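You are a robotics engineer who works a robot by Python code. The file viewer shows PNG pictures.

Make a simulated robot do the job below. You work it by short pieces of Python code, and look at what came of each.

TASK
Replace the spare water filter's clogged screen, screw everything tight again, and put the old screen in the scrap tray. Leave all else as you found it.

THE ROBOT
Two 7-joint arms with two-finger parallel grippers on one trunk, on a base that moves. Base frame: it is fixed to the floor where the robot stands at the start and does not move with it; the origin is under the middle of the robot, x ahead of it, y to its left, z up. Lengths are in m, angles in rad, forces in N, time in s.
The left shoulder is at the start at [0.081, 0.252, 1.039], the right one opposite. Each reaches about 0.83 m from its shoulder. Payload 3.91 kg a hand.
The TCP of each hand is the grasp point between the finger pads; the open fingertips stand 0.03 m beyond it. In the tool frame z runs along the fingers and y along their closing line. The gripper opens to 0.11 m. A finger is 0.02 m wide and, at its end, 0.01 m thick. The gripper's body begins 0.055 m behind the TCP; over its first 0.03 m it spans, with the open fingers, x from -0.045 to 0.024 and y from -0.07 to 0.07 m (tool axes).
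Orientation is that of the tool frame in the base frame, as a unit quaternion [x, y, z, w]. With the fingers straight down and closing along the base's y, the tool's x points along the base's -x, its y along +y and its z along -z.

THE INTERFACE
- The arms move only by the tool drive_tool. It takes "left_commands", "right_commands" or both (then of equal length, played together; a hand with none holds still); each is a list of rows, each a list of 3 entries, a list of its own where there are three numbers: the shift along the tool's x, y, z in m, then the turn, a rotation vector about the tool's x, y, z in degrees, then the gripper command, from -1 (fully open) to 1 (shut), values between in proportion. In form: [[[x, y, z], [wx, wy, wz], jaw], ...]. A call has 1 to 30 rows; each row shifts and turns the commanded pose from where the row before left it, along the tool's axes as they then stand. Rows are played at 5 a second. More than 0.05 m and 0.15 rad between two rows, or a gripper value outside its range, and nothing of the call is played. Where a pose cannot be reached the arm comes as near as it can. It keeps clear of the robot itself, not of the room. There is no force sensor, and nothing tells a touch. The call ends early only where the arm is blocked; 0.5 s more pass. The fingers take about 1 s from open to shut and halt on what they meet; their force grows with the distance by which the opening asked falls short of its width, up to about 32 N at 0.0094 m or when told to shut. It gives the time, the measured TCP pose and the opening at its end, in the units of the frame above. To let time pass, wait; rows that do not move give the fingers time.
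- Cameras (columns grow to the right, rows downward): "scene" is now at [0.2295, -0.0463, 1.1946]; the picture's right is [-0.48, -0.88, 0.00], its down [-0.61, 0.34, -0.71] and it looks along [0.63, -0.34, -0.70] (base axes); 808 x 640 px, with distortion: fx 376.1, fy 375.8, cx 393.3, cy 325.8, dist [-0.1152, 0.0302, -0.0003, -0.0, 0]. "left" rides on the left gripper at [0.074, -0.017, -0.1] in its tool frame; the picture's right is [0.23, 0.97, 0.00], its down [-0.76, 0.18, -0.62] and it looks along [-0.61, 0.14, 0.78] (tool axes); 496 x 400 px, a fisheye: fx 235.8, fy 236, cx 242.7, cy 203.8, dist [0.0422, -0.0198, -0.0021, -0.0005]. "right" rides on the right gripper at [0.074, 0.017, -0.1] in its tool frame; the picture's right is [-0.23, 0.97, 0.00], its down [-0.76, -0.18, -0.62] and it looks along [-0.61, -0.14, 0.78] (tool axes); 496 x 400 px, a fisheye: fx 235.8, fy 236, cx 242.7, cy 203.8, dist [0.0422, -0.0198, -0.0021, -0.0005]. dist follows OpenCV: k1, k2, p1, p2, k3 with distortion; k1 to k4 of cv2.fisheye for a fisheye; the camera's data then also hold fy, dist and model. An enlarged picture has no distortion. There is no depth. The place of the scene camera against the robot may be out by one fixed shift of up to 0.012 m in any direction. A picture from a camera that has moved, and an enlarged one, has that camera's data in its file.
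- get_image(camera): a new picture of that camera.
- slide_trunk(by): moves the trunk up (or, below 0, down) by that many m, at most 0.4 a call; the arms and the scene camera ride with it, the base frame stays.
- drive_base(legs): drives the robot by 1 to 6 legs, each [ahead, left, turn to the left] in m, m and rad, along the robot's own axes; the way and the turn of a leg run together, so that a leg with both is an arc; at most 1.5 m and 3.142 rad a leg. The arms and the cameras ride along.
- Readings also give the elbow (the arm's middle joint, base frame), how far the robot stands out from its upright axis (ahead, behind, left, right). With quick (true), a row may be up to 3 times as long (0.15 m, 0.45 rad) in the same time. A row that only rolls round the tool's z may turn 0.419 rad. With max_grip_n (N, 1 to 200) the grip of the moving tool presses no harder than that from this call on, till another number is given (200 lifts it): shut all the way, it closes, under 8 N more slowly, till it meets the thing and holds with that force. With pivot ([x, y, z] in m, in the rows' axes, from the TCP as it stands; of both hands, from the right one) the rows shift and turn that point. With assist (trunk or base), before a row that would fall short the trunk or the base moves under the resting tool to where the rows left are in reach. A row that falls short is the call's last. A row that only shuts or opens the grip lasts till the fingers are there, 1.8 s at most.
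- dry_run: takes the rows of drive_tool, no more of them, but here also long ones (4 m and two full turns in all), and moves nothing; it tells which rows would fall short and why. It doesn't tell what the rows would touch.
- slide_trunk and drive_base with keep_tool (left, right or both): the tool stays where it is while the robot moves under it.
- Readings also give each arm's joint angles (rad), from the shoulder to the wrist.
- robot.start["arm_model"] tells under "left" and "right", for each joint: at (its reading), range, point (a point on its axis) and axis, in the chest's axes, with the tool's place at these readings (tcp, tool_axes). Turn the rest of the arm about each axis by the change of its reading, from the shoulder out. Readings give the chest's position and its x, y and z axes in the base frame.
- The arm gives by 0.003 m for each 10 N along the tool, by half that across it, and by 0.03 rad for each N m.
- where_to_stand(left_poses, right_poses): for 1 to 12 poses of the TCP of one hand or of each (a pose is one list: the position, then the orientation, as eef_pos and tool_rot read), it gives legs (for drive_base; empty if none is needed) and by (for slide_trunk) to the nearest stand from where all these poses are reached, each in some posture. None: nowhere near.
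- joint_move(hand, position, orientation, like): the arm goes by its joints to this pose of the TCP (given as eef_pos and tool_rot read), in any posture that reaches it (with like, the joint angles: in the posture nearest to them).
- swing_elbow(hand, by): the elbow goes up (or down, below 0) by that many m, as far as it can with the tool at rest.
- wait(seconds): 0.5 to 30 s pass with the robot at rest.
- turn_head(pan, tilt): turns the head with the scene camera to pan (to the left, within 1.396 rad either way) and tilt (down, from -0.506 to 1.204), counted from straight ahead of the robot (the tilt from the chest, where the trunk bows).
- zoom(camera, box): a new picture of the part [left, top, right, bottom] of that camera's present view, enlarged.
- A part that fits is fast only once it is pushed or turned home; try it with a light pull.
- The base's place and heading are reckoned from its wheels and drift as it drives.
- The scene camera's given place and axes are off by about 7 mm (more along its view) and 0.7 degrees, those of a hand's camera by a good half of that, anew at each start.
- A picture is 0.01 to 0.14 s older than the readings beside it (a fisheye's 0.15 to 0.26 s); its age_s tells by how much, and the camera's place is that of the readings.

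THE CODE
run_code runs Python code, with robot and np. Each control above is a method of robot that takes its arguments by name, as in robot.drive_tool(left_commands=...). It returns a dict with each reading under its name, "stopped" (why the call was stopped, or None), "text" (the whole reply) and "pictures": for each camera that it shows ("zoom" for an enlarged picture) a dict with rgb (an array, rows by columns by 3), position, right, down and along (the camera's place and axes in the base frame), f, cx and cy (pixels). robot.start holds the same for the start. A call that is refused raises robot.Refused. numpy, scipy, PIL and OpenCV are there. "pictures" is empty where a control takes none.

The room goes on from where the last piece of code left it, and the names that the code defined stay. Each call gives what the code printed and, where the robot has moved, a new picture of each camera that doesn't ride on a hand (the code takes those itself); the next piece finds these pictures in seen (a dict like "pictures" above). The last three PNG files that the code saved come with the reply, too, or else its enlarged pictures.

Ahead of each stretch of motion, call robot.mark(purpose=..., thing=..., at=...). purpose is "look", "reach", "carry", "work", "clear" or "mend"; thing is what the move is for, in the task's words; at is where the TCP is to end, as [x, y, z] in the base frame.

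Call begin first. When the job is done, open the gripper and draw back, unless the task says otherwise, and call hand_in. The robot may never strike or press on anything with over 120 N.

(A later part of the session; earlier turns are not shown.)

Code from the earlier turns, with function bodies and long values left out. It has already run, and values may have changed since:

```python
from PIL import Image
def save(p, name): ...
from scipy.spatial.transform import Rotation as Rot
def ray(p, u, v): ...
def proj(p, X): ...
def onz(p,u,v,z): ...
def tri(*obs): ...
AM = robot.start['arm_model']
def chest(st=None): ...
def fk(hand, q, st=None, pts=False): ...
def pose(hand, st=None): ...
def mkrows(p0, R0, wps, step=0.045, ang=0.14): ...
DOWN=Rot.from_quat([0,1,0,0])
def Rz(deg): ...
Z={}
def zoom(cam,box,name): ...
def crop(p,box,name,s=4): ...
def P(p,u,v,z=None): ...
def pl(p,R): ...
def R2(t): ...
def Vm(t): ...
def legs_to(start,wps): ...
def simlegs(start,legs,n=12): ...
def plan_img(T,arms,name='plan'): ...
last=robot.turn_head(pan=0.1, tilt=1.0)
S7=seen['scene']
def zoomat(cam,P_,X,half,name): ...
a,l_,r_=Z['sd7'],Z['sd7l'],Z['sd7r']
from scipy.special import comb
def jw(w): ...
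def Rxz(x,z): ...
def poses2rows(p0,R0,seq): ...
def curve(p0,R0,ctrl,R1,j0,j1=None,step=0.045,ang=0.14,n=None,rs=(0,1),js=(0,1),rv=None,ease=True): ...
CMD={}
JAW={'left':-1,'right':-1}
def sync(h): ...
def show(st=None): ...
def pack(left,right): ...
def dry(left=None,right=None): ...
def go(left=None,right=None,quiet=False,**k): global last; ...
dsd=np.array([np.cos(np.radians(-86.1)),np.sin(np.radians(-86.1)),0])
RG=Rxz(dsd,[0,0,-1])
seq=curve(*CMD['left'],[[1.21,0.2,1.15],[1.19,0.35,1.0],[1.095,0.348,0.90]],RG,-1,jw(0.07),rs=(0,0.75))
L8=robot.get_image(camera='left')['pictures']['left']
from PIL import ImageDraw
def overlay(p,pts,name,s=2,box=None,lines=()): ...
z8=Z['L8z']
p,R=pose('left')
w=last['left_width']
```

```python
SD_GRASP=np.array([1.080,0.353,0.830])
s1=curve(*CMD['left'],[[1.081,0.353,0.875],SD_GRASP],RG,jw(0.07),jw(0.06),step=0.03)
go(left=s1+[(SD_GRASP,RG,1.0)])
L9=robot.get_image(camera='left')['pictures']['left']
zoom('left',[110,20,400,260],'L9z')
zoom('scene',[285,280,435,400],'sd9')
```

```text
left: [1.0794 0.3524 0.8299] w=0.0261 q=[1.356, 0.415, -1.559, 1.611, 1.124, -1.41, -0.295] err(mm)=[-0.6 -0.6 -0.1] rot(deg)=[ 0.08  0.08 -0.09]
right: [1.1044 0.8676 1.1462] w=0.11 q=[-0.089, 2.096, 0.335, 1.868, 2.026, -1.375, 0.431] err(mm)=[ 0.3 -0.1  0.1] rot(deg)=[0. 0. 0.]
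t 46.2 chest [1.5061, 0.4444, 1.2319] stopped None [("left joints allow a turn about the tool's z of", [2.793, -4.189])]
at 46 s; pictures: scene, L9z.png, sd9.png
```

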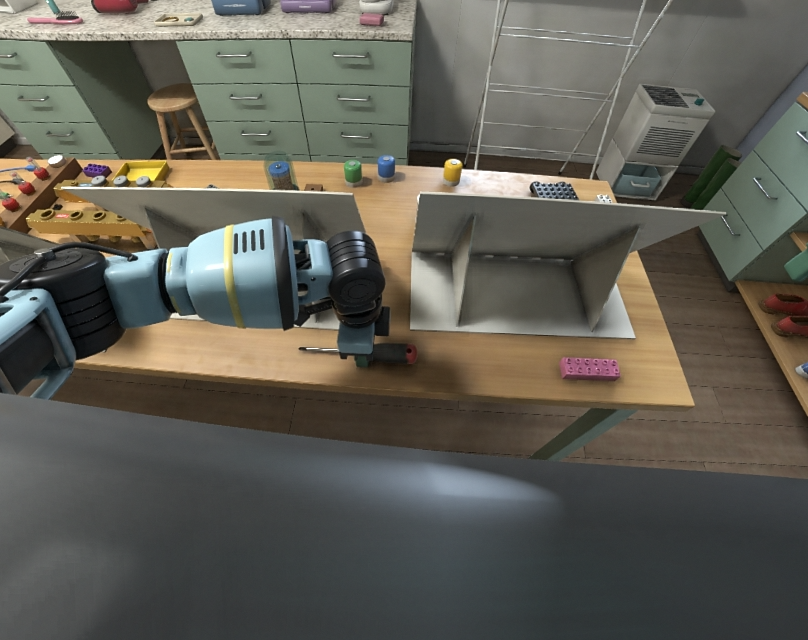

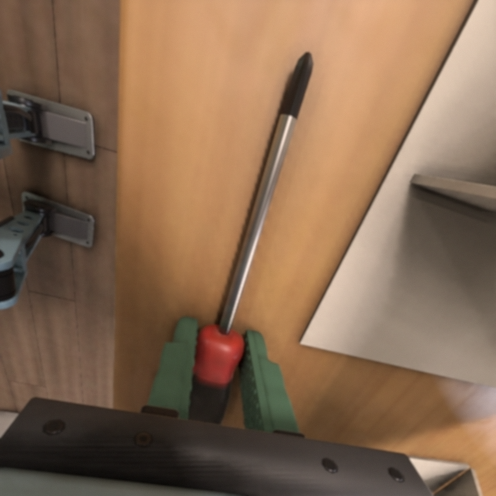

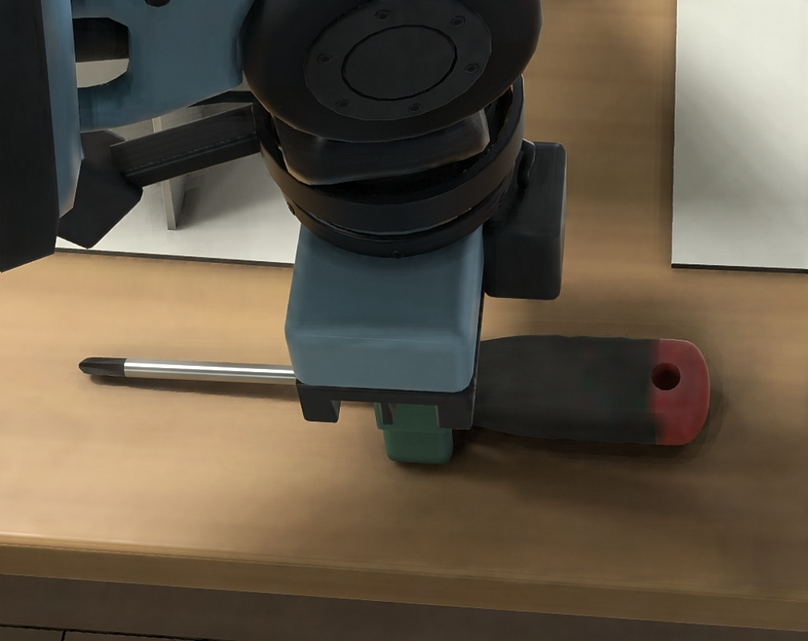

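```python
S9=seen['scene']
SD_HOME=dict(pos=pose('left')[0].copy(),R=RG,base=np.array(last['robot x, y, heading']))
HL=np.array([1.175,0.345,1.02])
RH=Rxz([1,0,0],dsd)
axisP=HL+RG.apply([0,0,0.015])
preR=axisP-dsd*(0.088+0.065)
sl=curve(*CMD['left'],[[1.085,0.353,0.89],[1.175,0.345,0.93],HL],RG,1.0,n=12)
sr=curve(*CMD['right'],[[1.16,0.68,1.05],preR],RH,-1,jw(0.062),rs=(0,0.95))
print(preR); dry(left=sl,right=sr+curve(preR,RH,[axisP-dsd*0.062],RH,jw(0.062)))
```

```text
[1.1646 0.4976 1.005 ]
rows 17 right hand would fall short: row 10, 11, 12, 13, 14, 15, 16 (row 10: joint 1, 5 at its end (1 is at the shoulder); short by 0.025 m and 0.105 rad; another posture of the arm reaches the last pose; with assist the robot looks for a place from which the rows are in reach)
at 46 s; pictures: scene
```

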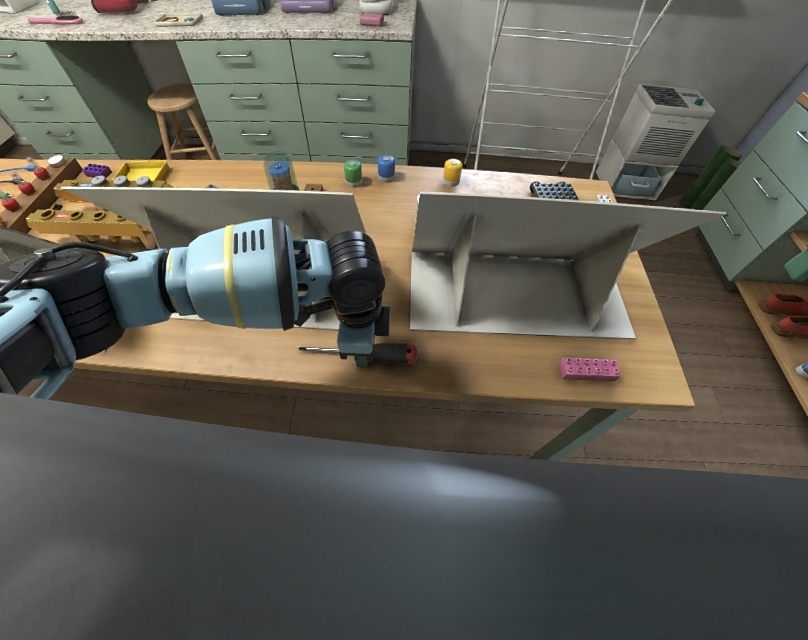

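```python
def handover(tilt,HL,yaw=0):
    ax=np.cross(dsd,[0,0,-1]); ax/=np.linalg.norm(ax)
    Rt=Rz(yaw)*Rot.from_rotvec(ax*np.radians(tilt))
    RL=Rt*RG; RR=Rt*RH; d=Rt.apply(dsd); A=HL+RL.apply([0,0,0.015])
    return RL,RR,d,A
for tilt in (30,45,60):
  for HL in (np.array([1.175,0.39,1.0]),):
    RL,RR,d,A=handover(tilt,HL); pre=A-d*0.153
    sl=curve(*CMD['left'],[[1.085,0.353,0.89],[1.175,0.36,0.93],HL],RL,1.0,n=12,rs=(0.3,1))
    sr=curve(*CMD['right'],[[1.16,0.68,1.13],pre],RR,-1,jw(0.062),rs=(0,0.95),n=len(sl))
    print(tilt,HL,d,pre); dry(left=sl,right=sr+curve(pre,RR,[A-d*0.062],RR,jw(0.062)))
```

```text
30 [1.175 0.39  1.   ] [ 0.0589 -0.864  -0.5   ] [1.1655 0.5297 1.0635]
rows 16 every row is in reach
45 [1.175 0.39  1.   ] [ 0.0481 -0.7055 -0.7071] [1.1669 0.5085 1.0976]
rows 16 every row is in reach
60 [1.175 0.39  1.   ] [ 0.034  -0.4988 -0.866 ] [1.1689 0.4793 1.125 ]
rows 16 right hand would fall short: row 15, 16 (row 15: joint 1, 2 at its end (1 is at the shoulder); short by 0.011 m and 0.0 rad; another posture of the arm reaches the last pose; with assist the robot looks for a place from which the rows are in reach)
at 46 s; pictures: scene
```

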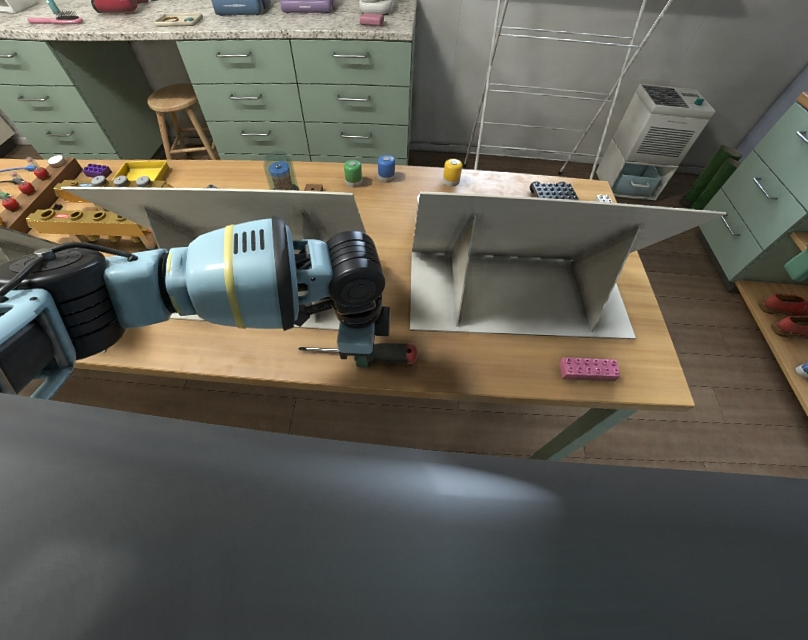

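```python
from scipy.optimize import least_squares
def ik(hand,p,R,q0,st=None,elbow_z=None,wreg=0.002):
    rg=np.array(AM[hand]['range']); q0=np.clip(np.array(q0,float),rg[:,0]+1e-3,rg[:,1]-1e-3)
    def f(q):
        X,Rt,P_,_=fk(hand,q,st,True)
        e=[(X-p)*10,(Rot.from_matrix(Rt)*R.inv()).as_rotvec()*2,wreg*(q-q0)]
        if elbow_z is not None: e.append([(P_[3][2]-elbow_z)*1.0])
        return np.concatenate(e)
    s=least_squares(f,q0,bounds=(rg[:,0],rg[:,1])); X,Rt,P_,_=fk(hand,s.x,st,True)
    mg=np.min(np.minimum(s.x-rg[:,0],rg[:,1]-s.x))
    return s.x,np.linalg.norm(X-p),(Rot.from_matrix(Rt)*R.inv()).magnitude(),mg,P_[3]
HL=np.array([1.175,0.39,1.0]); RL,RR,d,A=handover(40,HL); pre=A-d*0.153
for q0 in ([0.5,1.5,0.3,2,1.9,-1.2,0.4],[1.4,0.5,1.2,1.8,-1.2,-1.2,0.2],[1.4,0.5,1.2,1.8,1.9,1.2,-2.8]):
  for ez in (1.0,1.1,1.2,1.3,1.4):
    q,e,er,mg,el=ik('right',pre,RR,q0,elbow_z=ez); print(ez,np.round(q,2),round(e,4),round(er,3),round(mg,2),el)
```

```text
1.0 [ 0.87  0.52 -0.45  2.26  1.5  -1.58  1.18] 0.0 0.0 0.25 [1.2884 0.8468 1.    ]
1.1 [ 1.2   0.84 -0.89  2.26  1.67 -1.14  1.17] 0.0 0.0 0.25 [1.2747 0.9253 1.1   ]
1.2 [ 1.69  0.97 -1.47  2.26  1.86 -0.8   1.09] 0.0 0.0 0.25 [1.2667 0.95   1.1999]
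1.3 [ 2.23  0.9  -2.09  2.26  2.2  -0.49  0.84] 0.0 0.0 0.25 [1.2626 0.937  1.2999]
1.4 [ 2.52  0.73 -2.45  2.26  2.86 -0.32  0.24] 0.0002 0.002 0.0 [1.2625 0.8995 1.375 ]
1.0 [ 2.49 -0.4   2.57  2.16 -1.68 -1.79 -1.44] 0.0854 0.211 0.0 [1.2216 0.5761 1.3982]
1.1 [ 2.5  -0.4   2.57  2.16 -1.68 -1.78 -1.44] 0.0856 0.209 0.0 [1.2223 0.5761 1.3993]
1.2 [ 2.5  -0.4   2.57  2.16 -1.68 -1.78 -1.44] 0.0858 0.206 0.0 [1.223  0.5761 1.4004]
1.3 [ 2.5  -0.4   2.57  2.17 -1.68 -1.78 -1.44] 0.086 0.204 0.0 [1.2238 0.5762 1.4015]
1.4 [ 2.51 -0.4   2.57  2.17 -1.69 -1.78 -1.43] 0.0862 0.202 0.0 [1.2245 0.5762 1.4026]
1.0 [ 2.17 -0.4   2.57  0.87  1.29  1.98 -3.  ] 0.1738 0.82 0.0 [1.1806 0.5754 1.3055]
1.1 [ 2.17 -0.4   2.57  0.88  1.29  1.98 -3.  ] 0.1737 0.821 0.0 [1.1811 0.5754 1.3074]
1.2 [ 2.18 -0.4   2.57  0.89  1.29  1.98 -3.  ] 0.1735 0.822 0.0 [1.1816 0.5754 1.3093]
1.3 [ 2.19 -0.4   2.57  0.9   1.29  1.98 -3.  ] 0.1733 0.823 0.0 [1.1821 0.5754 1.3111]
1.4 [ 2.19 -0.4   2.57  0.91  1.29  1.97 -3.  ] 0.1732 0.823 0.0 [1.1827 0.5754 1.313 ]
at 46 s; pictures: none, as the robot has not moved
```

```python
qR,_,_,_,_=ik('right',pre,RR,[1.2,0.84,-0.89,2.26,1.67,-1.14,1.17],elbow_z=1.12)
qa=np.array(last['right_joint angles'])
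for s in np.linspace(0,1,8):
    X,Rt,P_,_=fk('right',qa+(qR-qa)*s,None,True); print(round(s,2),X,np.round(Rt[:,2],2),'wrist',P_[5],'elbow',P_[3])
sl=curve(*CMD['left'],[[1.085,0.353,0.89],[1.175,0.36,0.93],HL],RL,1.0,rs=(0.25,1))
dry(left=sl)
print(ik('left',HL,RL,last['left_joint angles']))
```

```text
0.0 [1.1042 0.8693 1.145 ] [-0.  0. -1.] wrist [1.1045 0.8691 1.335 ] elbow [1.3898 0.9773 1.3816]
0.14 [1.1246 0.8895 1.1187] [-0.06 -0.12 -0.99] wrist [1.1362 0.9123 1.3069] elbow [1.4286 1.0059 1.3395]
0.29 [1.1341 0.8774 1.0854] [-0.11 -0.26 -0.96] wrist [1.1557 0.9268 1.2676] elbow [1.4484 1.0231 1.2858]
0.43 [1.1323 0.8348 1.057 ] [-0.15 -0.41 -0.9 ] wrist [1.1604 0.9121 1.2282] elbow [1.4464 1.0282 1.2286]
0.57 [1.125  0.7677 1.0427] [-0.15 -0.55 -0.82] wrist [1.1539 0.8713 1.1993] elbow [1.423  1.021  1.1767]
0.71 [1.1224 0.6851 1.0463] [-0.12 -0.66 -0.74] wrist [1.1448 0.8104 1.1873] elbow [1.3817 1.0021 1.138 ]
0.86 [1.1344 0.5976 1.0641] [-0.05 -0.74 -0.68] wrist [1.1431 0.7375 1.1924] elbow [1.329  0.9724 1.1181]
1.0 [1.1664 0.5166 1.0869] [ 0.05 -0.76 -0.64] wrist [1.1565 0.6618 1.2089] elbow [1.2727 0.9335 1.12  ]
rows 8 every row is in reach
(array([ 1.2798,  0.7734, -1.2422,  2.262 ,  1.3172, -1.0634, -0.1471]), np.float64(1.3779372001556395e-07), 7.205446363846428e-07, np.float64(0.25130870221333756), array([ 1.271 , -0.0243,  1.0992]))
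at 46 s; pictures: scene
```

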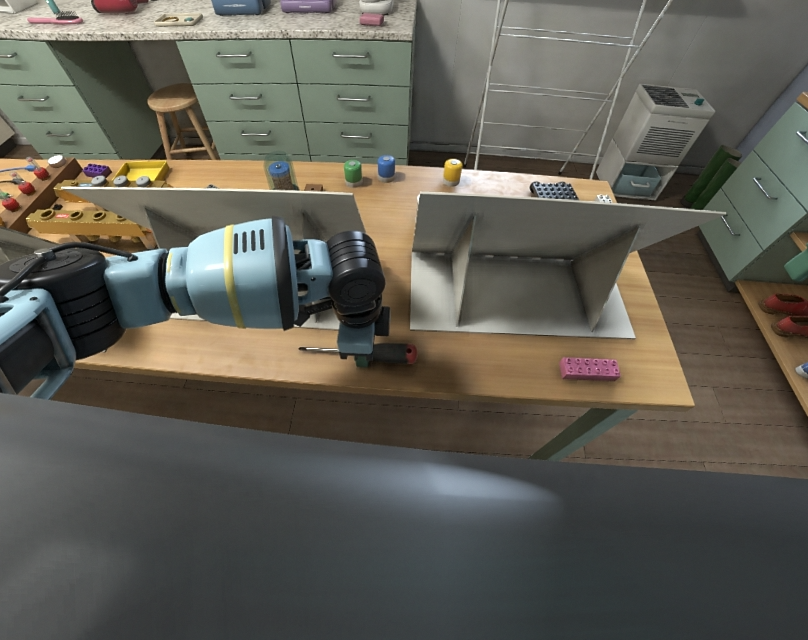

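```python
robot.mark(purpose='carry', thing='screwdriver', at=HL.tolist())
go(left=sl)
L10=robot.get_image(camera='left')['pictures']['left']; zoom('left',[110,20,400,260],'L10z')
robot.mark(purpose='reach', thing='screwdriver handle', at=(A-d*0.062).tolist())
last=robot.joint_move(hand='right',position=pre.tolist(),orientation=RR.as_quat().tolist(),like=qR.tolist())
CMD['right']=(pre.copy(),RR); show()
R10=robot.get_image(camera='right')['pictures']['right']; zoom('right',[150,90,340,280],'R10z')
S10=robot.get_image(camera='scene')['pictures']['scene']; zoomat('scene',S10,A,100,'S10z')
```

```text
left: [1.1736 0.3892 1.0016] w=0.0261 q=[1.295, 0.773, -1.253, 2.262, 1.323, -1.059, -0.136] err(mm)=[-1.4 -0.8  1.6] rot(deg)=[-0.12 -0.3   0.22]
right: [1.1041 0.8675 1.1461] w=0.11 q=[-0.091, 2.096, 0.335, 1.868, 2.026, -1.374, 0.431] err(mm)=[ 0.  -0.2  0. ] rot(deg)=[0. 0. 0.]
t 48.3 chest [1.5059, 0.4442, 1.2321] stopped None [("left joints allow a turn about the tool's z of", [2.967, -3.491])]
left: [1.1737 0.3896 1.0017] w=0.0261 q=[1.297, 0.771, -1.25, 2.264, 1.321, -1.065, -0.131] err(mm)=[-1.3 -0.4  1.7] rot(deg)=[-0.27 -0.3   0.22]
right: [1.1653 0.5161 1.0857] w=0.11 q=[1.264, 0.878, -0.97, 2.265, 1.698, -1.082, 1.175] err(mm)=[-1.1 -0.5 -1.2] rot(deg)=[ 0.06 -0.26 -0.11]
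t 51.8 chest [1.5054, 0.4443, 1.2313] stopped None []
at 52 s; pictures: scene, L10z.png, R10z.png, S10z.png
```

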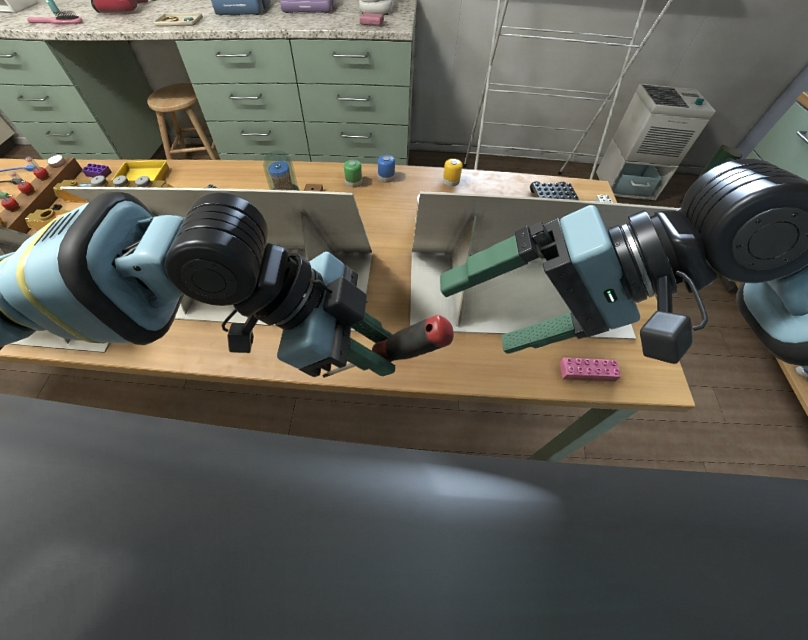

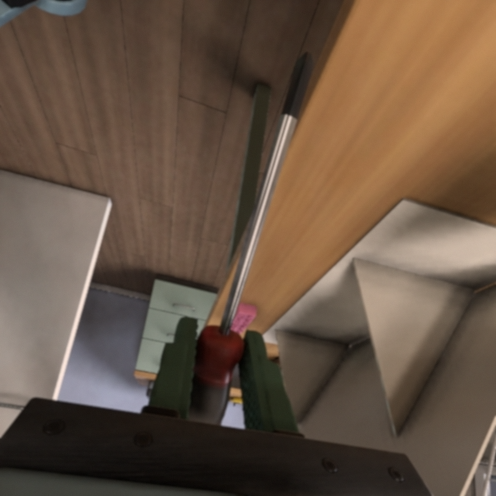

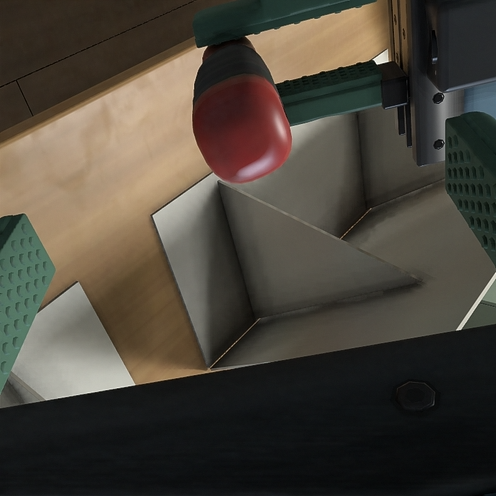

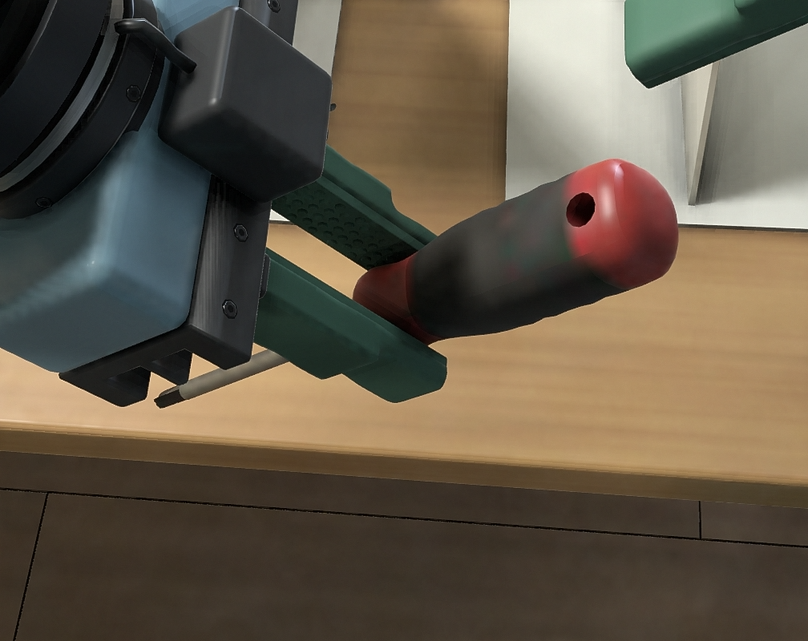

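```python
pL,RLm=pose('left'); pR,RRm=pose('right')
toL=lambda X:RLm.inv().apply(X-pL); toR=lambda X:RRm.inv().apply(X-pR)
sz,lz,rz=Z['S10z'],Z['L10z'],Z['R10z']
def onplane(p,u,v,p0,n):
    o,d=ray(p,u,v); return o+d*((p0-o)@n)/(d@n)
ny=RLm.apply([0,1,0])
X,e=tri((sz,156,403),(lz,308,52)); print('tip',toL(X),e, toL(onplane(sz,156,403,pL,ny)))
X,e=tri((sz,183,391),(lz,288,116)); print('black start',toL(X),e)
X,e=tri((sz,632,224),(rz,245,133)); print('end',toL(X),toR(X),e, toL(onplane(sz,632,224,pL,ny)),toL(onplane(rz,245,133,pL,ny)))
w=last['left_width']
pts=[pL+RLm.apply([x,y*(w/2+t),0.03]) for x in (-0.01,0.01) for y in (-1,1) for t in (0,0.01)]
ptsR=[pR+RRm.apply([x,y*(0.055+t),0.03]) for x in (-0.01,0.01) for y in (-1,1) for t in (0,0.01)]
zs=zoom('scene',[330,250,550,400],'S10b')
overlay(zs,pts+ptsR,'ov',2)
overlay(R10,pts+ptsR,'ov2',3,(100,20,400,260))
```

```text
tip [ 0.101  -0.0028  0.0085] [0.0025 0.0025] [ 0.1109 -0.      0.0152]
black start [ 0.088  -0.0027  0.0081] [0.0019 0.0019]
end [-0.0823 -0.0071  0.0104] [0.0063 0.0064 0.0688] [0.0041 0.0041] [-0.0804 -0.      0.0134] [-0.0542  0.      0.0146]
at 52 s; pictures: S10b.png, ov.png, ov2.png
```

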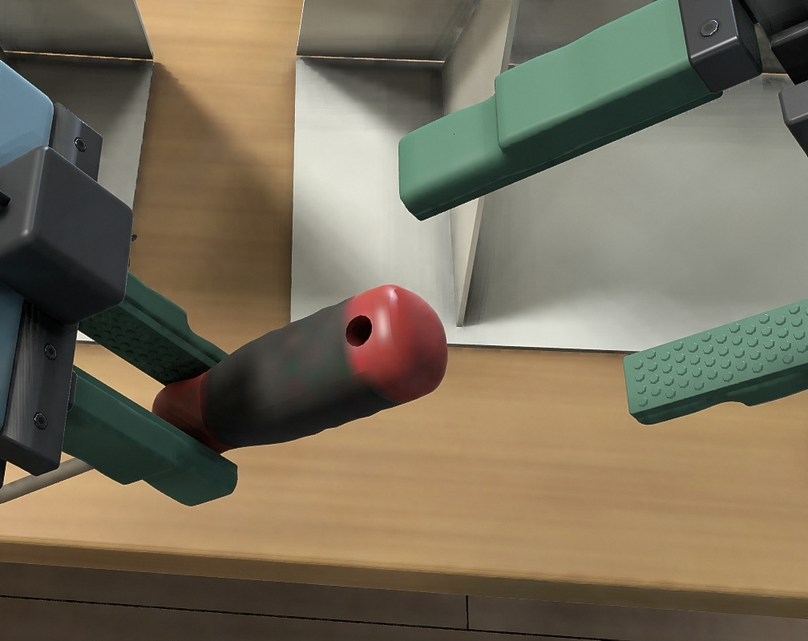

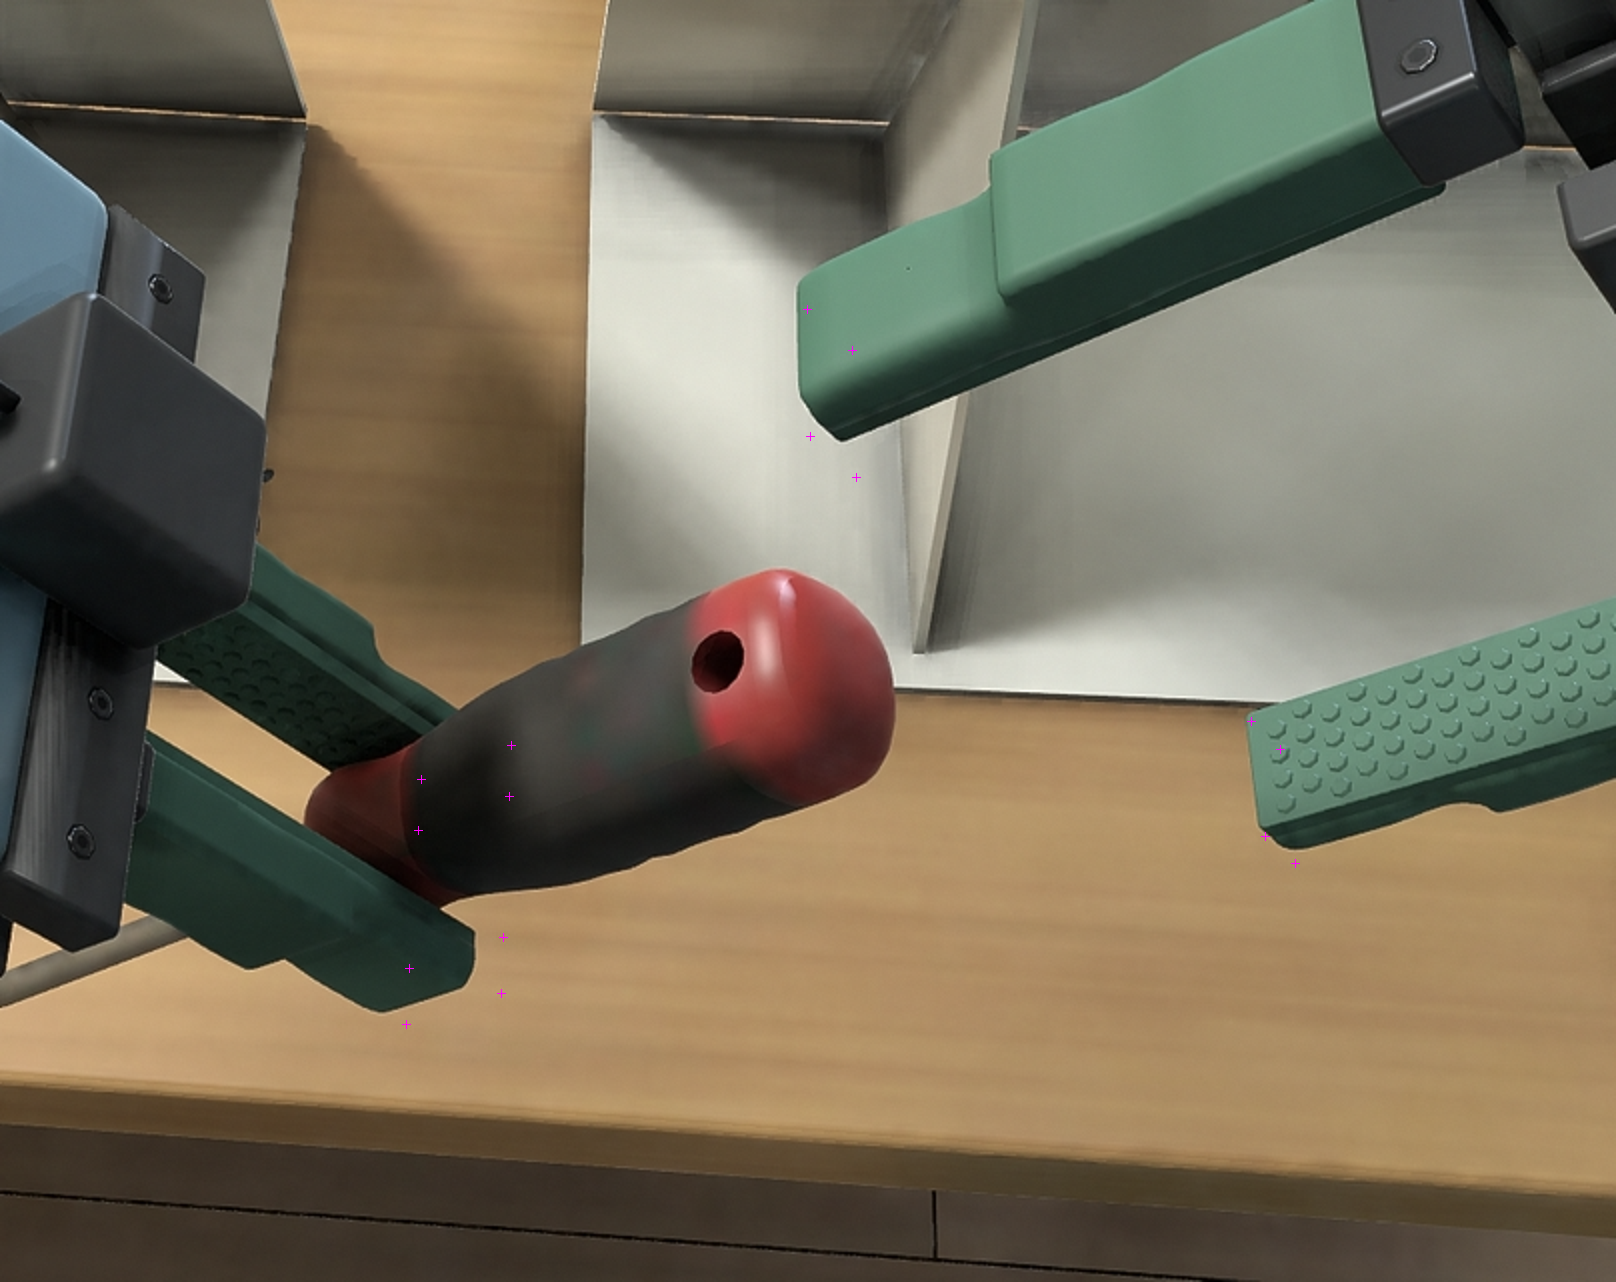

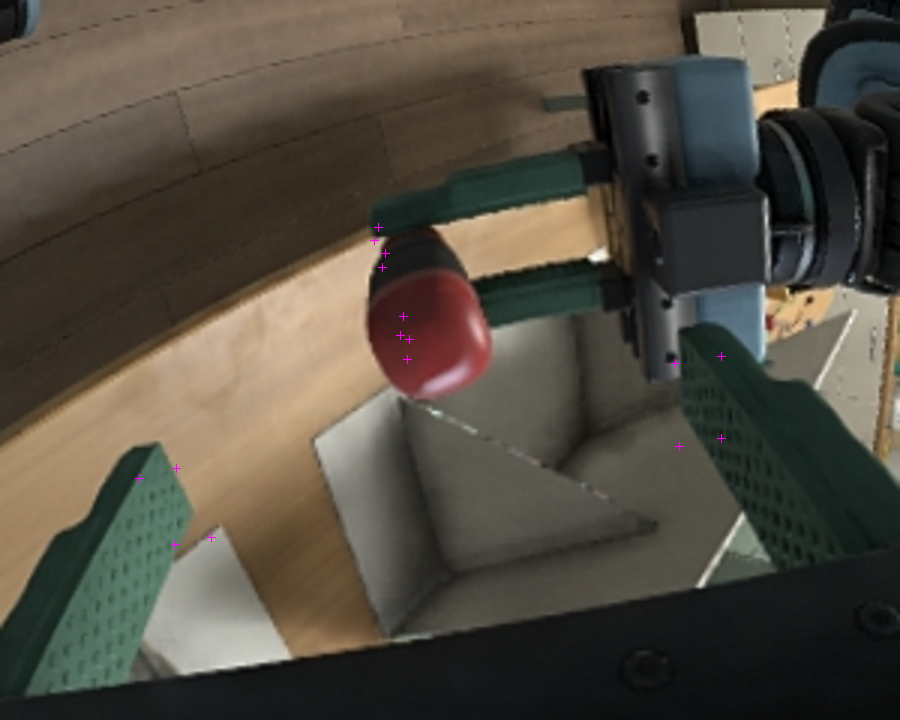

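```python
tgt=pL+RLm.apply([-0.056,0,0.016])
off=CMD['right'][0]-pR
tg=tgt+0.7*off
s1=curve(*CMD['right'],[tg],RR,-0.4,jw(0.055),step=0.028,js=(0,0.45))
print(len(s1)); dry(right=s1)
go(right=s1)
print(RLm.inv().apply(pose('right')[0]-pose('left')[0]))
zoom('scene',[300,260,520,410],'S11a')
zoom('right',[150,90,340,280],'R11a')
```

```text
5
rows 5 every row is in reach
left: [1.1738 0.3897 1.0027] w=0.0261 q=[1.297, 0.771, -1.25, 2.264, 1.321, -1.065, -0.131] err(mm)=[-1.2 -0.3  2.7] rot(deg)=[-0.2  -0.22  0.25]
right: [1.1721 0.4431 1.0254] w=0.0546 q=[1.194, 0.665, -1.122, 2.194, 1.408, -1.019, 1.276] err(mm)=[ 1.6  0.  -0.6] rot(deg)=[ 0.06 -0.26 -0.11]
t 53.2 chest [1.5055, 0.4445, 1.2314] stopped None [("right joints allow a turn about the tool's z of", [1.745, -4.189])]
[-0.0556 -0.0023  0.0166]
at 53 s; pictures: scene, S11a.png, R11a.png
```

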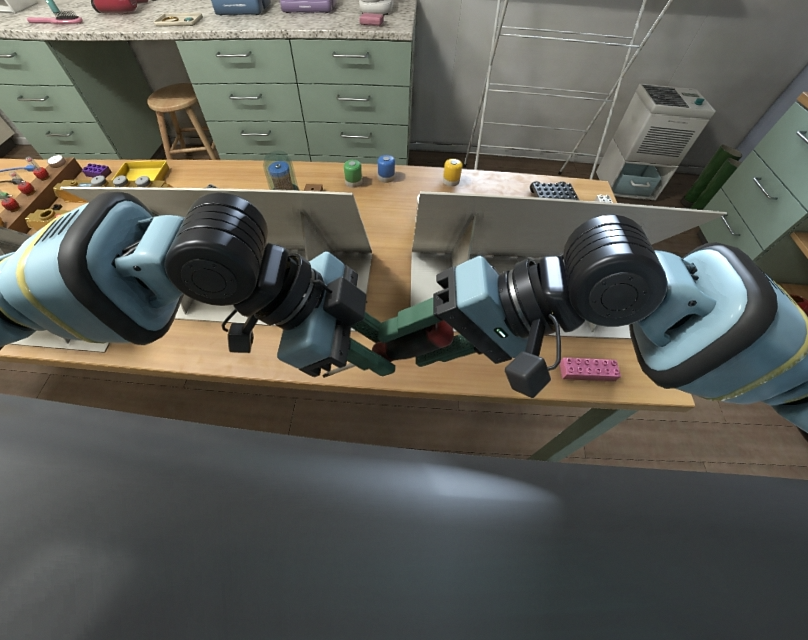

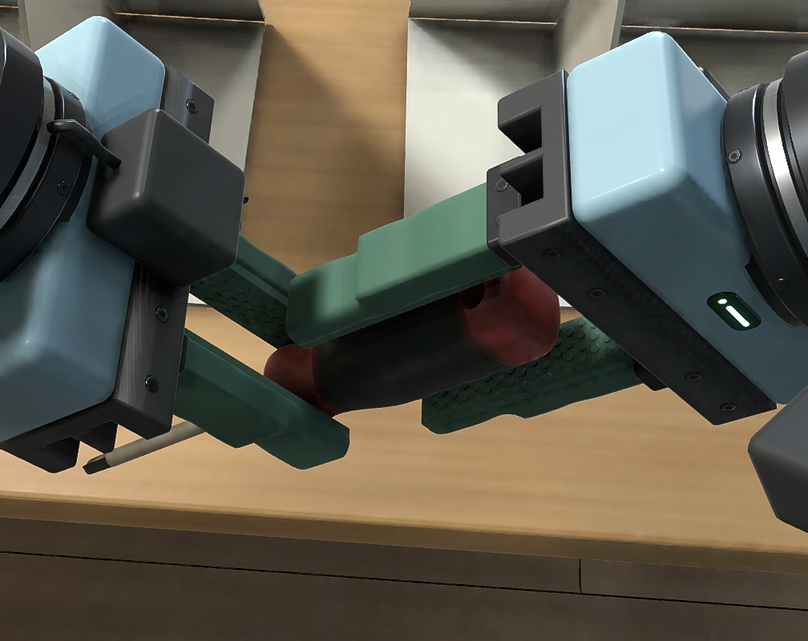

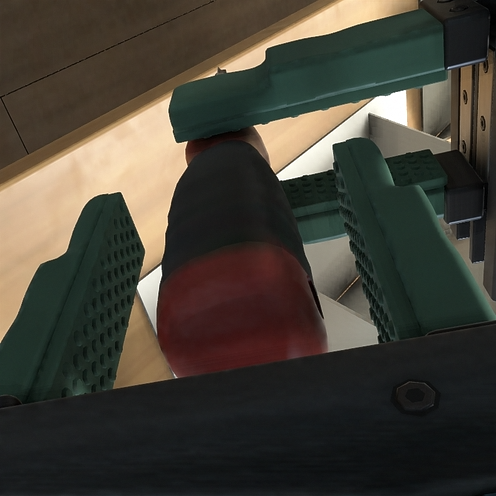

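```python
tg2=CMD['right'][0]+RLm.apply([0,0.0022,0])
go(right=[(tg2,RR,jw(0.055)),(tg2,RR,1.0)])
print(pose('left')[1].inv().apply(pose('right')[0]-pose('left')[0]))
HAND=dict(relp=pose('left')[1].inv().apply(pose('right')[0]-pose('left')[0]),relR=pose('left')[1].inv()*pose('right')[1],qL=last['left_joint angles'],qR=last['right_joint angles'],L=pose('left'),R=pose('right'),base=np.array(last['robot x, y, heading']))
zoom('scene',[300,260,520,410],'S11b')
zoom('left',[110,20,400,260],'L11b')
```

```text
left: [1.1736 0.3892 1.0023] w=0.0261 q=[1.299, 0.771, -1.251, 2.264, 1.323, -1.068, -0.131] err(mm)=[-1.4 -0.8  2.3] rot(deg)=[-0.35 -0.28  0.4 ]
right: [1.1685 0.4434 1.0247] w=0.0294 q=[1.197, 0.661, -1.121, 2.183, 1.414, -1.021, 1.269] err(mm)=[ 0.2  0.5 -1.3] rot(deg)=[ 0.21 -0.25 -0.11]
t 54.0 chest [1.5054, 0.4444, 1.2313] stopped None [("right joints allow a turn about the tool's z of", [1.745, -4.189])]
[-0.0562  0.0009  0.0175]
at 54 s; pictures: scene, S11b.png, L11b.png
```

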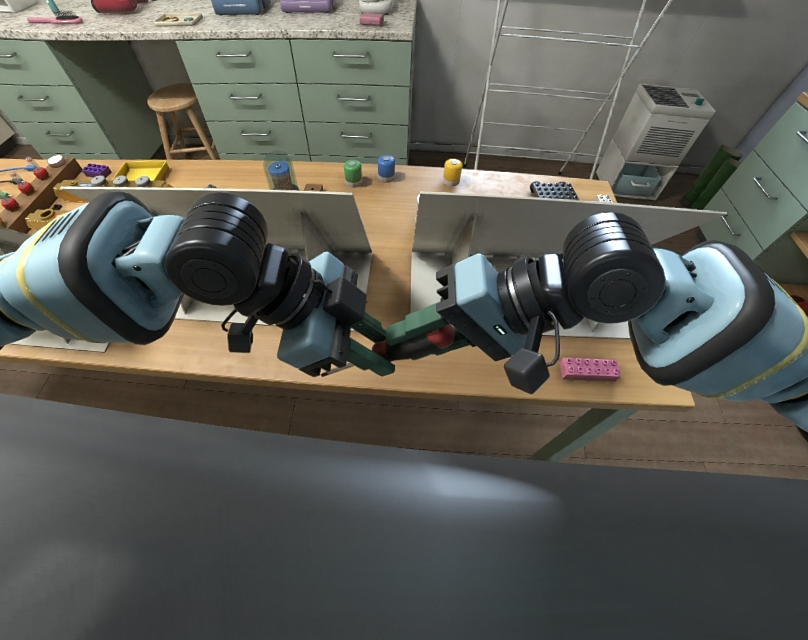

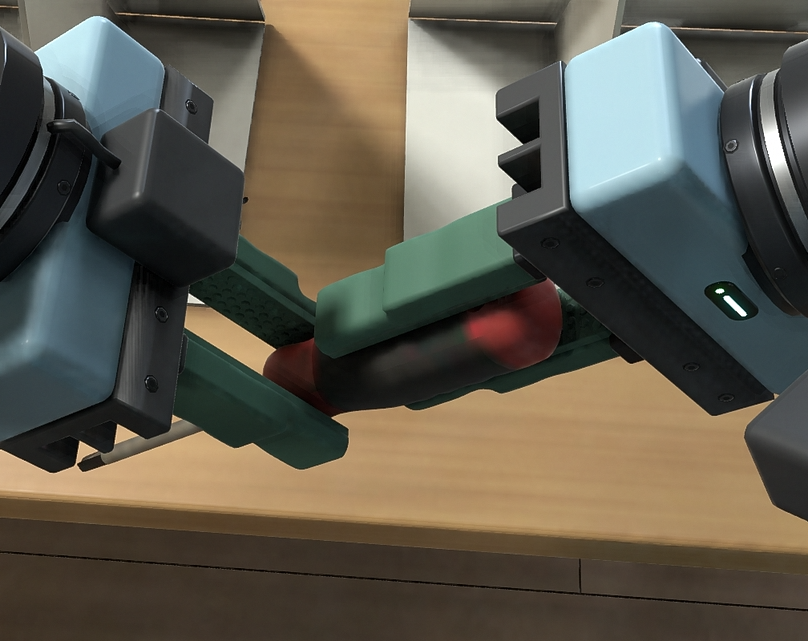

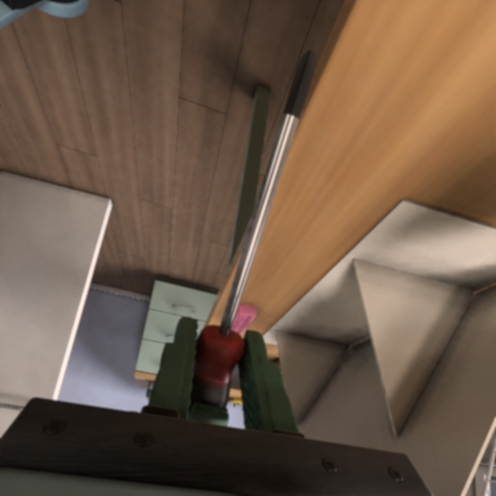

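```python
def fake(bx,by,h,low=0.0):
    pit=np.radians(15.1+low/0.18*18.5); Rb=Rot.from_euler('z',h)*Rot.from_euler('y',pit)
    return {'chest position':np.array([bx,by,0])+Rot.from_euler('z',h).apply([0.009+low/0.18*0.057,0,1.232-low]),'chest axes':Rb.as_matrix().T}
q0=[1.4,0.6,-1.3,1.7,1.3,-1.5,0.3]
def tiltR(dirxy,deg,R=DOWN):
    dd=np.array([*dirxy,0.]); dd/=np.linalg.norm(dd); ax=np.cross([0,0,-1],dd); return Rot.from_rotvec(ax*np.radians(deg))*R
for bx,by,low in ((0.28,0.0,0),(0.30,0.03,0),(0.32,0.03,0),(0.28,0.03,0.06)):
    st=fake(bx,by,0,low); print('stand',bx,by,low)
    for nm,h,p,R in (('Rscrew','right',[0.735,0.157,1.10],DOWN),('Rhigh','right',[0.735,0.157,1.16],DOWN),('Lbowl','left',[0.735,0.157,0.91],DOWN),('Lbowlup','left',[0.735,0.157,1.04],DOWN),('Lnew','left',[0.70,0.46,0.85],DOWN),('Ltray','left',[0.58,-0.28,0.86],DOWN),('Ltray40','left',[0.58,-0.28,0.85],tiltR([0.3,-1],40)),('Lpark','left',[0.56,0.03,0.86],DOWN)):
        q,e,er,mg,el=ik(h,np.array(p),R,q0,st); print('  ',nm,np.round(q,2),round(e,4),round(er,3),round(mg,2),el)
T=simlegs(last['robot x, y, heading'],legs_to(last['robot x, y, heading'],[(1.255,1.15,np.radians(-135)),(0.72,1.36,np.radians(-75)),(0.17,1.33,0)]),20)
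for hp in ((0.35,-0.40),(0.33,-0.35),(0.35,0.30)):
    Pw=np.array([c[:2]+R2(c[2])@np.array(hp) for c in T])
    dist=np.hypot(np.clip(np.abs(Pw[:,0]-0.88)-0.09,0,None),np.clip(Pw[:,1]-0.86,0,None)); print(hp,dist.min())
```

```text
stand 0.28 0.0 0
   Rscrew [ 1.79 -0.32 -1.25  0.97  1.34 -1.82  1.26] 0.0 0.0 0.08 [ 0.6148 -0.119   1.2214]
   Rhigh [ 1.91 -0.35 -1.2   0.89  1.41 -1.88  1.23] 0.0 0.0 0.05 [ 0.6091 -0.1105  1.2612]
   Lbowl [ 1.33  0.6  -1.29  1.76  1.17 -1.63  1.09] 0.0 0.0 0.38 [0.5675 0.4162 1.0943]
   Lbowlup [ 1.57  0.61 -1.22  1.84  1.41 -1.81  1.17] 0.0 0.0 0.2 [0.5895 0.4206 1.1619]
   Lnew [ 1.2   1.22 -1.32  1.64  1.33 -1.23  0.43] 0.0 0.0 0.77 [0.4267 0.5545 1.1482]
   Ltray [ 1.25 -0.4  -1.57  1.18  0.97 -1.41  1.58] 0.0357 0.166 0.0 [0.5536 0.0943 1.0635]
   Ltray40 [ 0.8  -0.27 -1.31  1.39  0.38 -1.07  1.4 ] 0.0 0.0 0.13 [0.4762 0.136  0.9621]
   Lpark [ 1.03  0.33 -1.38  2.07  0.84 -1.81  1.57] 0.0 0.0 0.2 [0.537  0.3332 0.997 ]
stand 0.3 0.03 0
   Rscrew [ 1.75 -0.2  -1.25  1.22  1.37 -1.85  1.38] 0.0 0.0 0.15 [ 0.6486 -0.1283  1.2097]
   Rhigh [ 1.88 -0.22 -1.21  1.15  1.46 -1.91  1.36] 0.0 0.0 0.1 [ 0.6461 -0.1217  1.2513]
   Lbowl [ 1.32  0.55 -1.3   1.81  1.14 -1.66  1.18] 0.0 0.0 0.35 [0.5925 0.4305 1.0859]
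   Lbowlup [ 1.57  0.56 -1.24  1.88  1.41 -1.82  1.27] 0.0 0.0 0.19 [0.6182 0.4337 1.1588]
   Lnew [ 1.18  1.24 -1.34  1.77  1.28 -1.23  0.56] 0.0 0.0 0.74 [0.4409 0.5871 1.1496]
   Ltray [ 1.21 -0.4  -1.57  1.23  0.92 -1.37  1.62] 0.0515 0.236 0.0 [0.5665 0.1243 1.0534]
   Ltray40 [ 0.8  -0.35 -1.35  1.3   0.35 -1.05  1.45] 0.0 0.0 0.05 [0.4876 0.1392 0.97  ]
   Lpark [ 1.    0.24 -1.41  2.05  0.8  -1.85  1.62] 0.0 0.0 0.16 [0.5544 0.3319 0.9858]
stand 0.32 0.03 0
   Rscrew [ 1.74 -0.18 -1.25  1.31  1.39 -1.87  1.45] 0.0 0.0 0.14 [ 0.6697 -0.1328  1.206 ]
   Rhigh [ 1.87 -0.2  -1.21  1.24  1.49 -1.91  1.44] 0.0 0.0 0.09 [ 0.6679 -0.1271  1.2493]
   Lbowl [ 1.3   0.57 -1.3   1.88  1.13 -1.67  1.23] 0.0 0.0 0.34 [0.6064 0.437  1.0818]
   Lbowlup [ 1.56  0.58 -1.24  1.96  1.43 -1.82  1.33] 0.0 0.0 0.18 [0.6347 0.4398 1.1576]
   Lnew [ 1.17  1.29 -1.37  1.84  1.27 -1.21  0.59] 0.0 0.0 0.67 [0.4476 0.5935 1.1574]
   Ltray [ 1.17 -0.4  -1.57  1.27  0.89 -1.4   1.65] 0.0512 0.236 0.0 [0.58   0.1243 1.0447]
   Ltray40 [ 0.76 -0.35 -1.37  1.34  0.3  -1.08  1.48] 0.0 0.0 0.05 [0.4971 0.1402 0.9633]
   Lpark [ 0.96  0.23 -1.42  2.09  0.77 -1.88  1.66] 0.0 0.0 0.13 [0.5649 0.3298 0.9768]
stand 0.28 0.03 0.06
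   Rscrew [ 1.97 -0.23 -1.18  1.14  1.44 -1.93  1.35] 0.0 0.0 0.08 [ 0.6438 -0.1192  1.1864]
   Rhigh [ 2.11 -0.26 -1.14  1.03  1.51 -1.98  1.31] 0.0 0.0 0.03 [ 0.6343 -0.1087  1.2291]
   Lbowl [ 1.51  0.55 -1.23  1.86  1.24 -1.77  1.21] 0.0 0.0 0.24 [0.6023 0.4309 1.0484]
   Lbowlup [ 1.79  0.53 -1.18  1.86  1.53 -1.91  1.29] 0.0 0.0 0.1 [0.6254 0.4275 1.1294]
   Lnew [ 1.34  1.29 -1.24  1.86  1.35 -1.38  0.56] 0.0 0.0 0.63 [0.4299 0.5943 1.1058]
   Ltray [ 1.5  -0.4  -1.57  1.3   1.11 -1.39  1.69] 0.0512 0.237 0.0 [0.5932 0.1243 1.0391]
   Ltray40 [ 0.98 -0.37 -1.32  1.43  0.39 -1.21  1.49] 0.0 0.0 0.03 [0.5039 0.1342 0.9231]
   Lpark [ 1.2   0.2  -1.33  2.13  0.95 -1.97  1.71] 0.0 0.0 0.03 [0.5758 0.3199 0.9453]
(0.35, -0.4) 0.14162737007488535
(0.33, -0.35) 0.1377852673749199
(0.35, 0.3) 0.20074459549465737
at 54 s; pictures: none, as the robot has not moved
```

```python
b=np.array(last['robot x, y, heading'])
def W(p,b=None):
    b=np.array(last['robot x, y, heading']) if b is None else b
    return np.r_[b[:2]+R2(b[2])@np.array(p[:2]),p[2]]
def WR(yaw,b=None):
    b=np.array(last['robot x, y, heading']) if b is None else b
    return Rz(np.degrees(b[2])+yaw)*DOWN
pl0,Rl0=CMD['left']; pr0,Rr0=CMD['right']
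back=pl0+Rl0.apply([0,0,-0.07])
cl=W([0.35,0.28,1.14]); cr=W([0.35,-0.33,1.15])
sl=[(pl0,Rl0,jw(0.07))]+curve(pl0,Rl0,[pl0+Rl0.apply([0,0,-0.10]),cl],WR(-110),jw(0.07),jw(0.085),rs=(0.25,1))
sr=[(pr0,Rr0,1.0)]*3+curve(pr0,Rr0,[pr0+Rr0.apply([0,0,-0.08]),cr],WR(0),1.0)
if 'every' in dry(left=sl,right=sr):
    robot.mark(purpose='carry', thing='screwdriver', at=cr.tolist())
    go(left=sl,right=sr)
    R12=robot.get_image(camera='right')['pictures']['right']; zoom('right',[170,60,330,220],'R12')
```

```text
rows 12 every row is in reach
left: [1.1699 0.1589 1.1408] w=0.0841 q=[1.799, 1.084, -1.168, 2.22, 1.792, -1.881, -0.749] err(mm)=[-0.5  1.9  0.8] rot(deg)=[-0.21 -0.29  0.17]
right: [1.1589 0.7678 1.1507] w=0.0293 q=[1.698, 1.206, -1.023, 2.18, 1.782, -1.941, 0.997] err(mm)=[0.5 0.9 0.7] rot(deg)=[-0.11 -0.12  0.14]
t 57.3 chest [1.5057, 0.4443, 1.2318] stopped None [("left joints allow a turn about the tool's z of", [2.269, -3.665]), ("right joints allow a turn about the tool's z of", [1.92, -4.014])]
at 57 s; pictures: scene, R12.png
```

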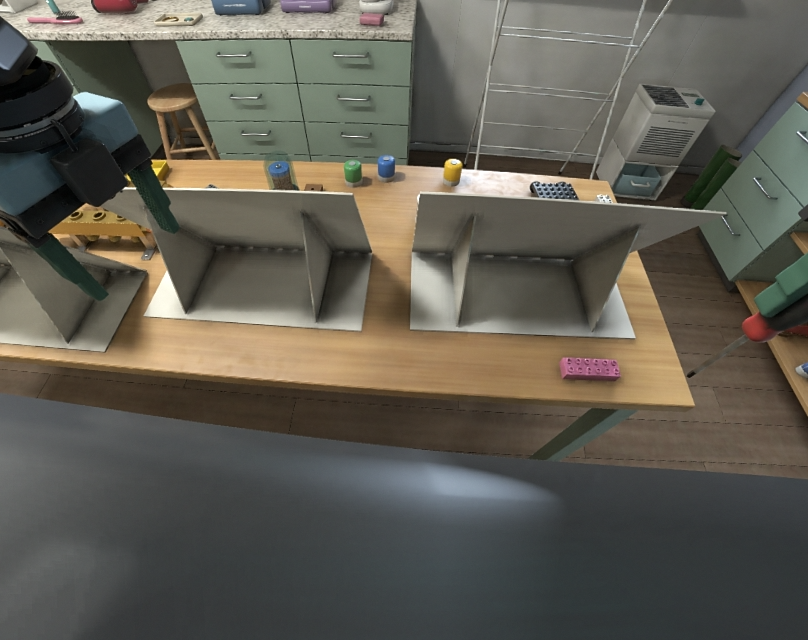

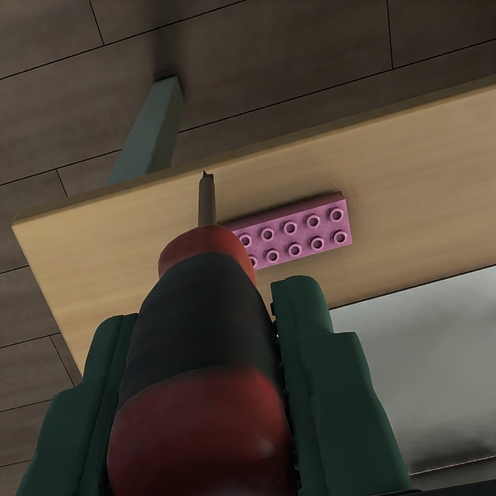

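```python
print('RL corner',onz(S7,693,405,0.794))
b=np.array(last['robot x, y, heading'])
lg=legs_to(b,[(1.27,1.16,np.radians(-135)),(0.73,1.37,np.radians(-75)),(0.19,1.28,0.0)]); print(lg)
plan_img(simlegs(b,lg+[[0.06,-1.13,0]],6),[[(0,0.32),(0.15,0.62),(0.45,0.33)],[(0,-0.32),(0.12,-0.62),(0.40,-0.40)]])
robot.mark(purpose='carry', thing='screwdriver', at=[0.60,-0.18,1.15])
last=robot.drive_base(legs=lg); print(last['text'])
```

```text
RL corner [1.1102 0.9248 0.794 ]
[[-0.056818986609959835, -0.7736779578957361, 0.765805509807655], [-0.06605946165819042, -0.6031354671100542, 1.0471975511965974], [-0.40169300419028836, -0.43019548460303475, 1.3089969389957474]]
time: 73.9
left_eef_pos: [0.5615, 1.5551, 1.1396]
left_tool_rot: [0.844, 0.536, 0.0, -0.002]
left_width: 0.0841
left_joint angles: [1.799, 1.086, -1.166, 2.22, 1.792, -1.88, -0.75]
left_elbow: [0.4446, 1.8213, 1.2313]
right_eef_pos: [0.5041, 0.9498, 1.1501]
right_tool_rot: [0.045, 0.999, 0.001, -0.001]
right_width: 0.0291
right_joint angles: [1.696, 1.208, -1.023, 2.182, 1.78, -1.939, 0.995]
right_elbow: [0.3029, 0.7424, 1.2224]
trunk travel left (down, up): [-0.481, 0.034]
robot x, y, heading: [0.1848, 1.3087, -0.094]
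stands out: [0.413, 0.28, 0.605, 0.628]
chest position: [0.1953, 1.3118, 1.2326]
chest axes: [[0.961, -0.0914, -0.2608], [0.0946, 0.9955, -0.0003], [0.2597, -0.0244, 0.9654]]
head pan, tilt: [0.099, 1.0]
cut short: leg 2, 3
at 74 s; pictures: scene, plan.png
```

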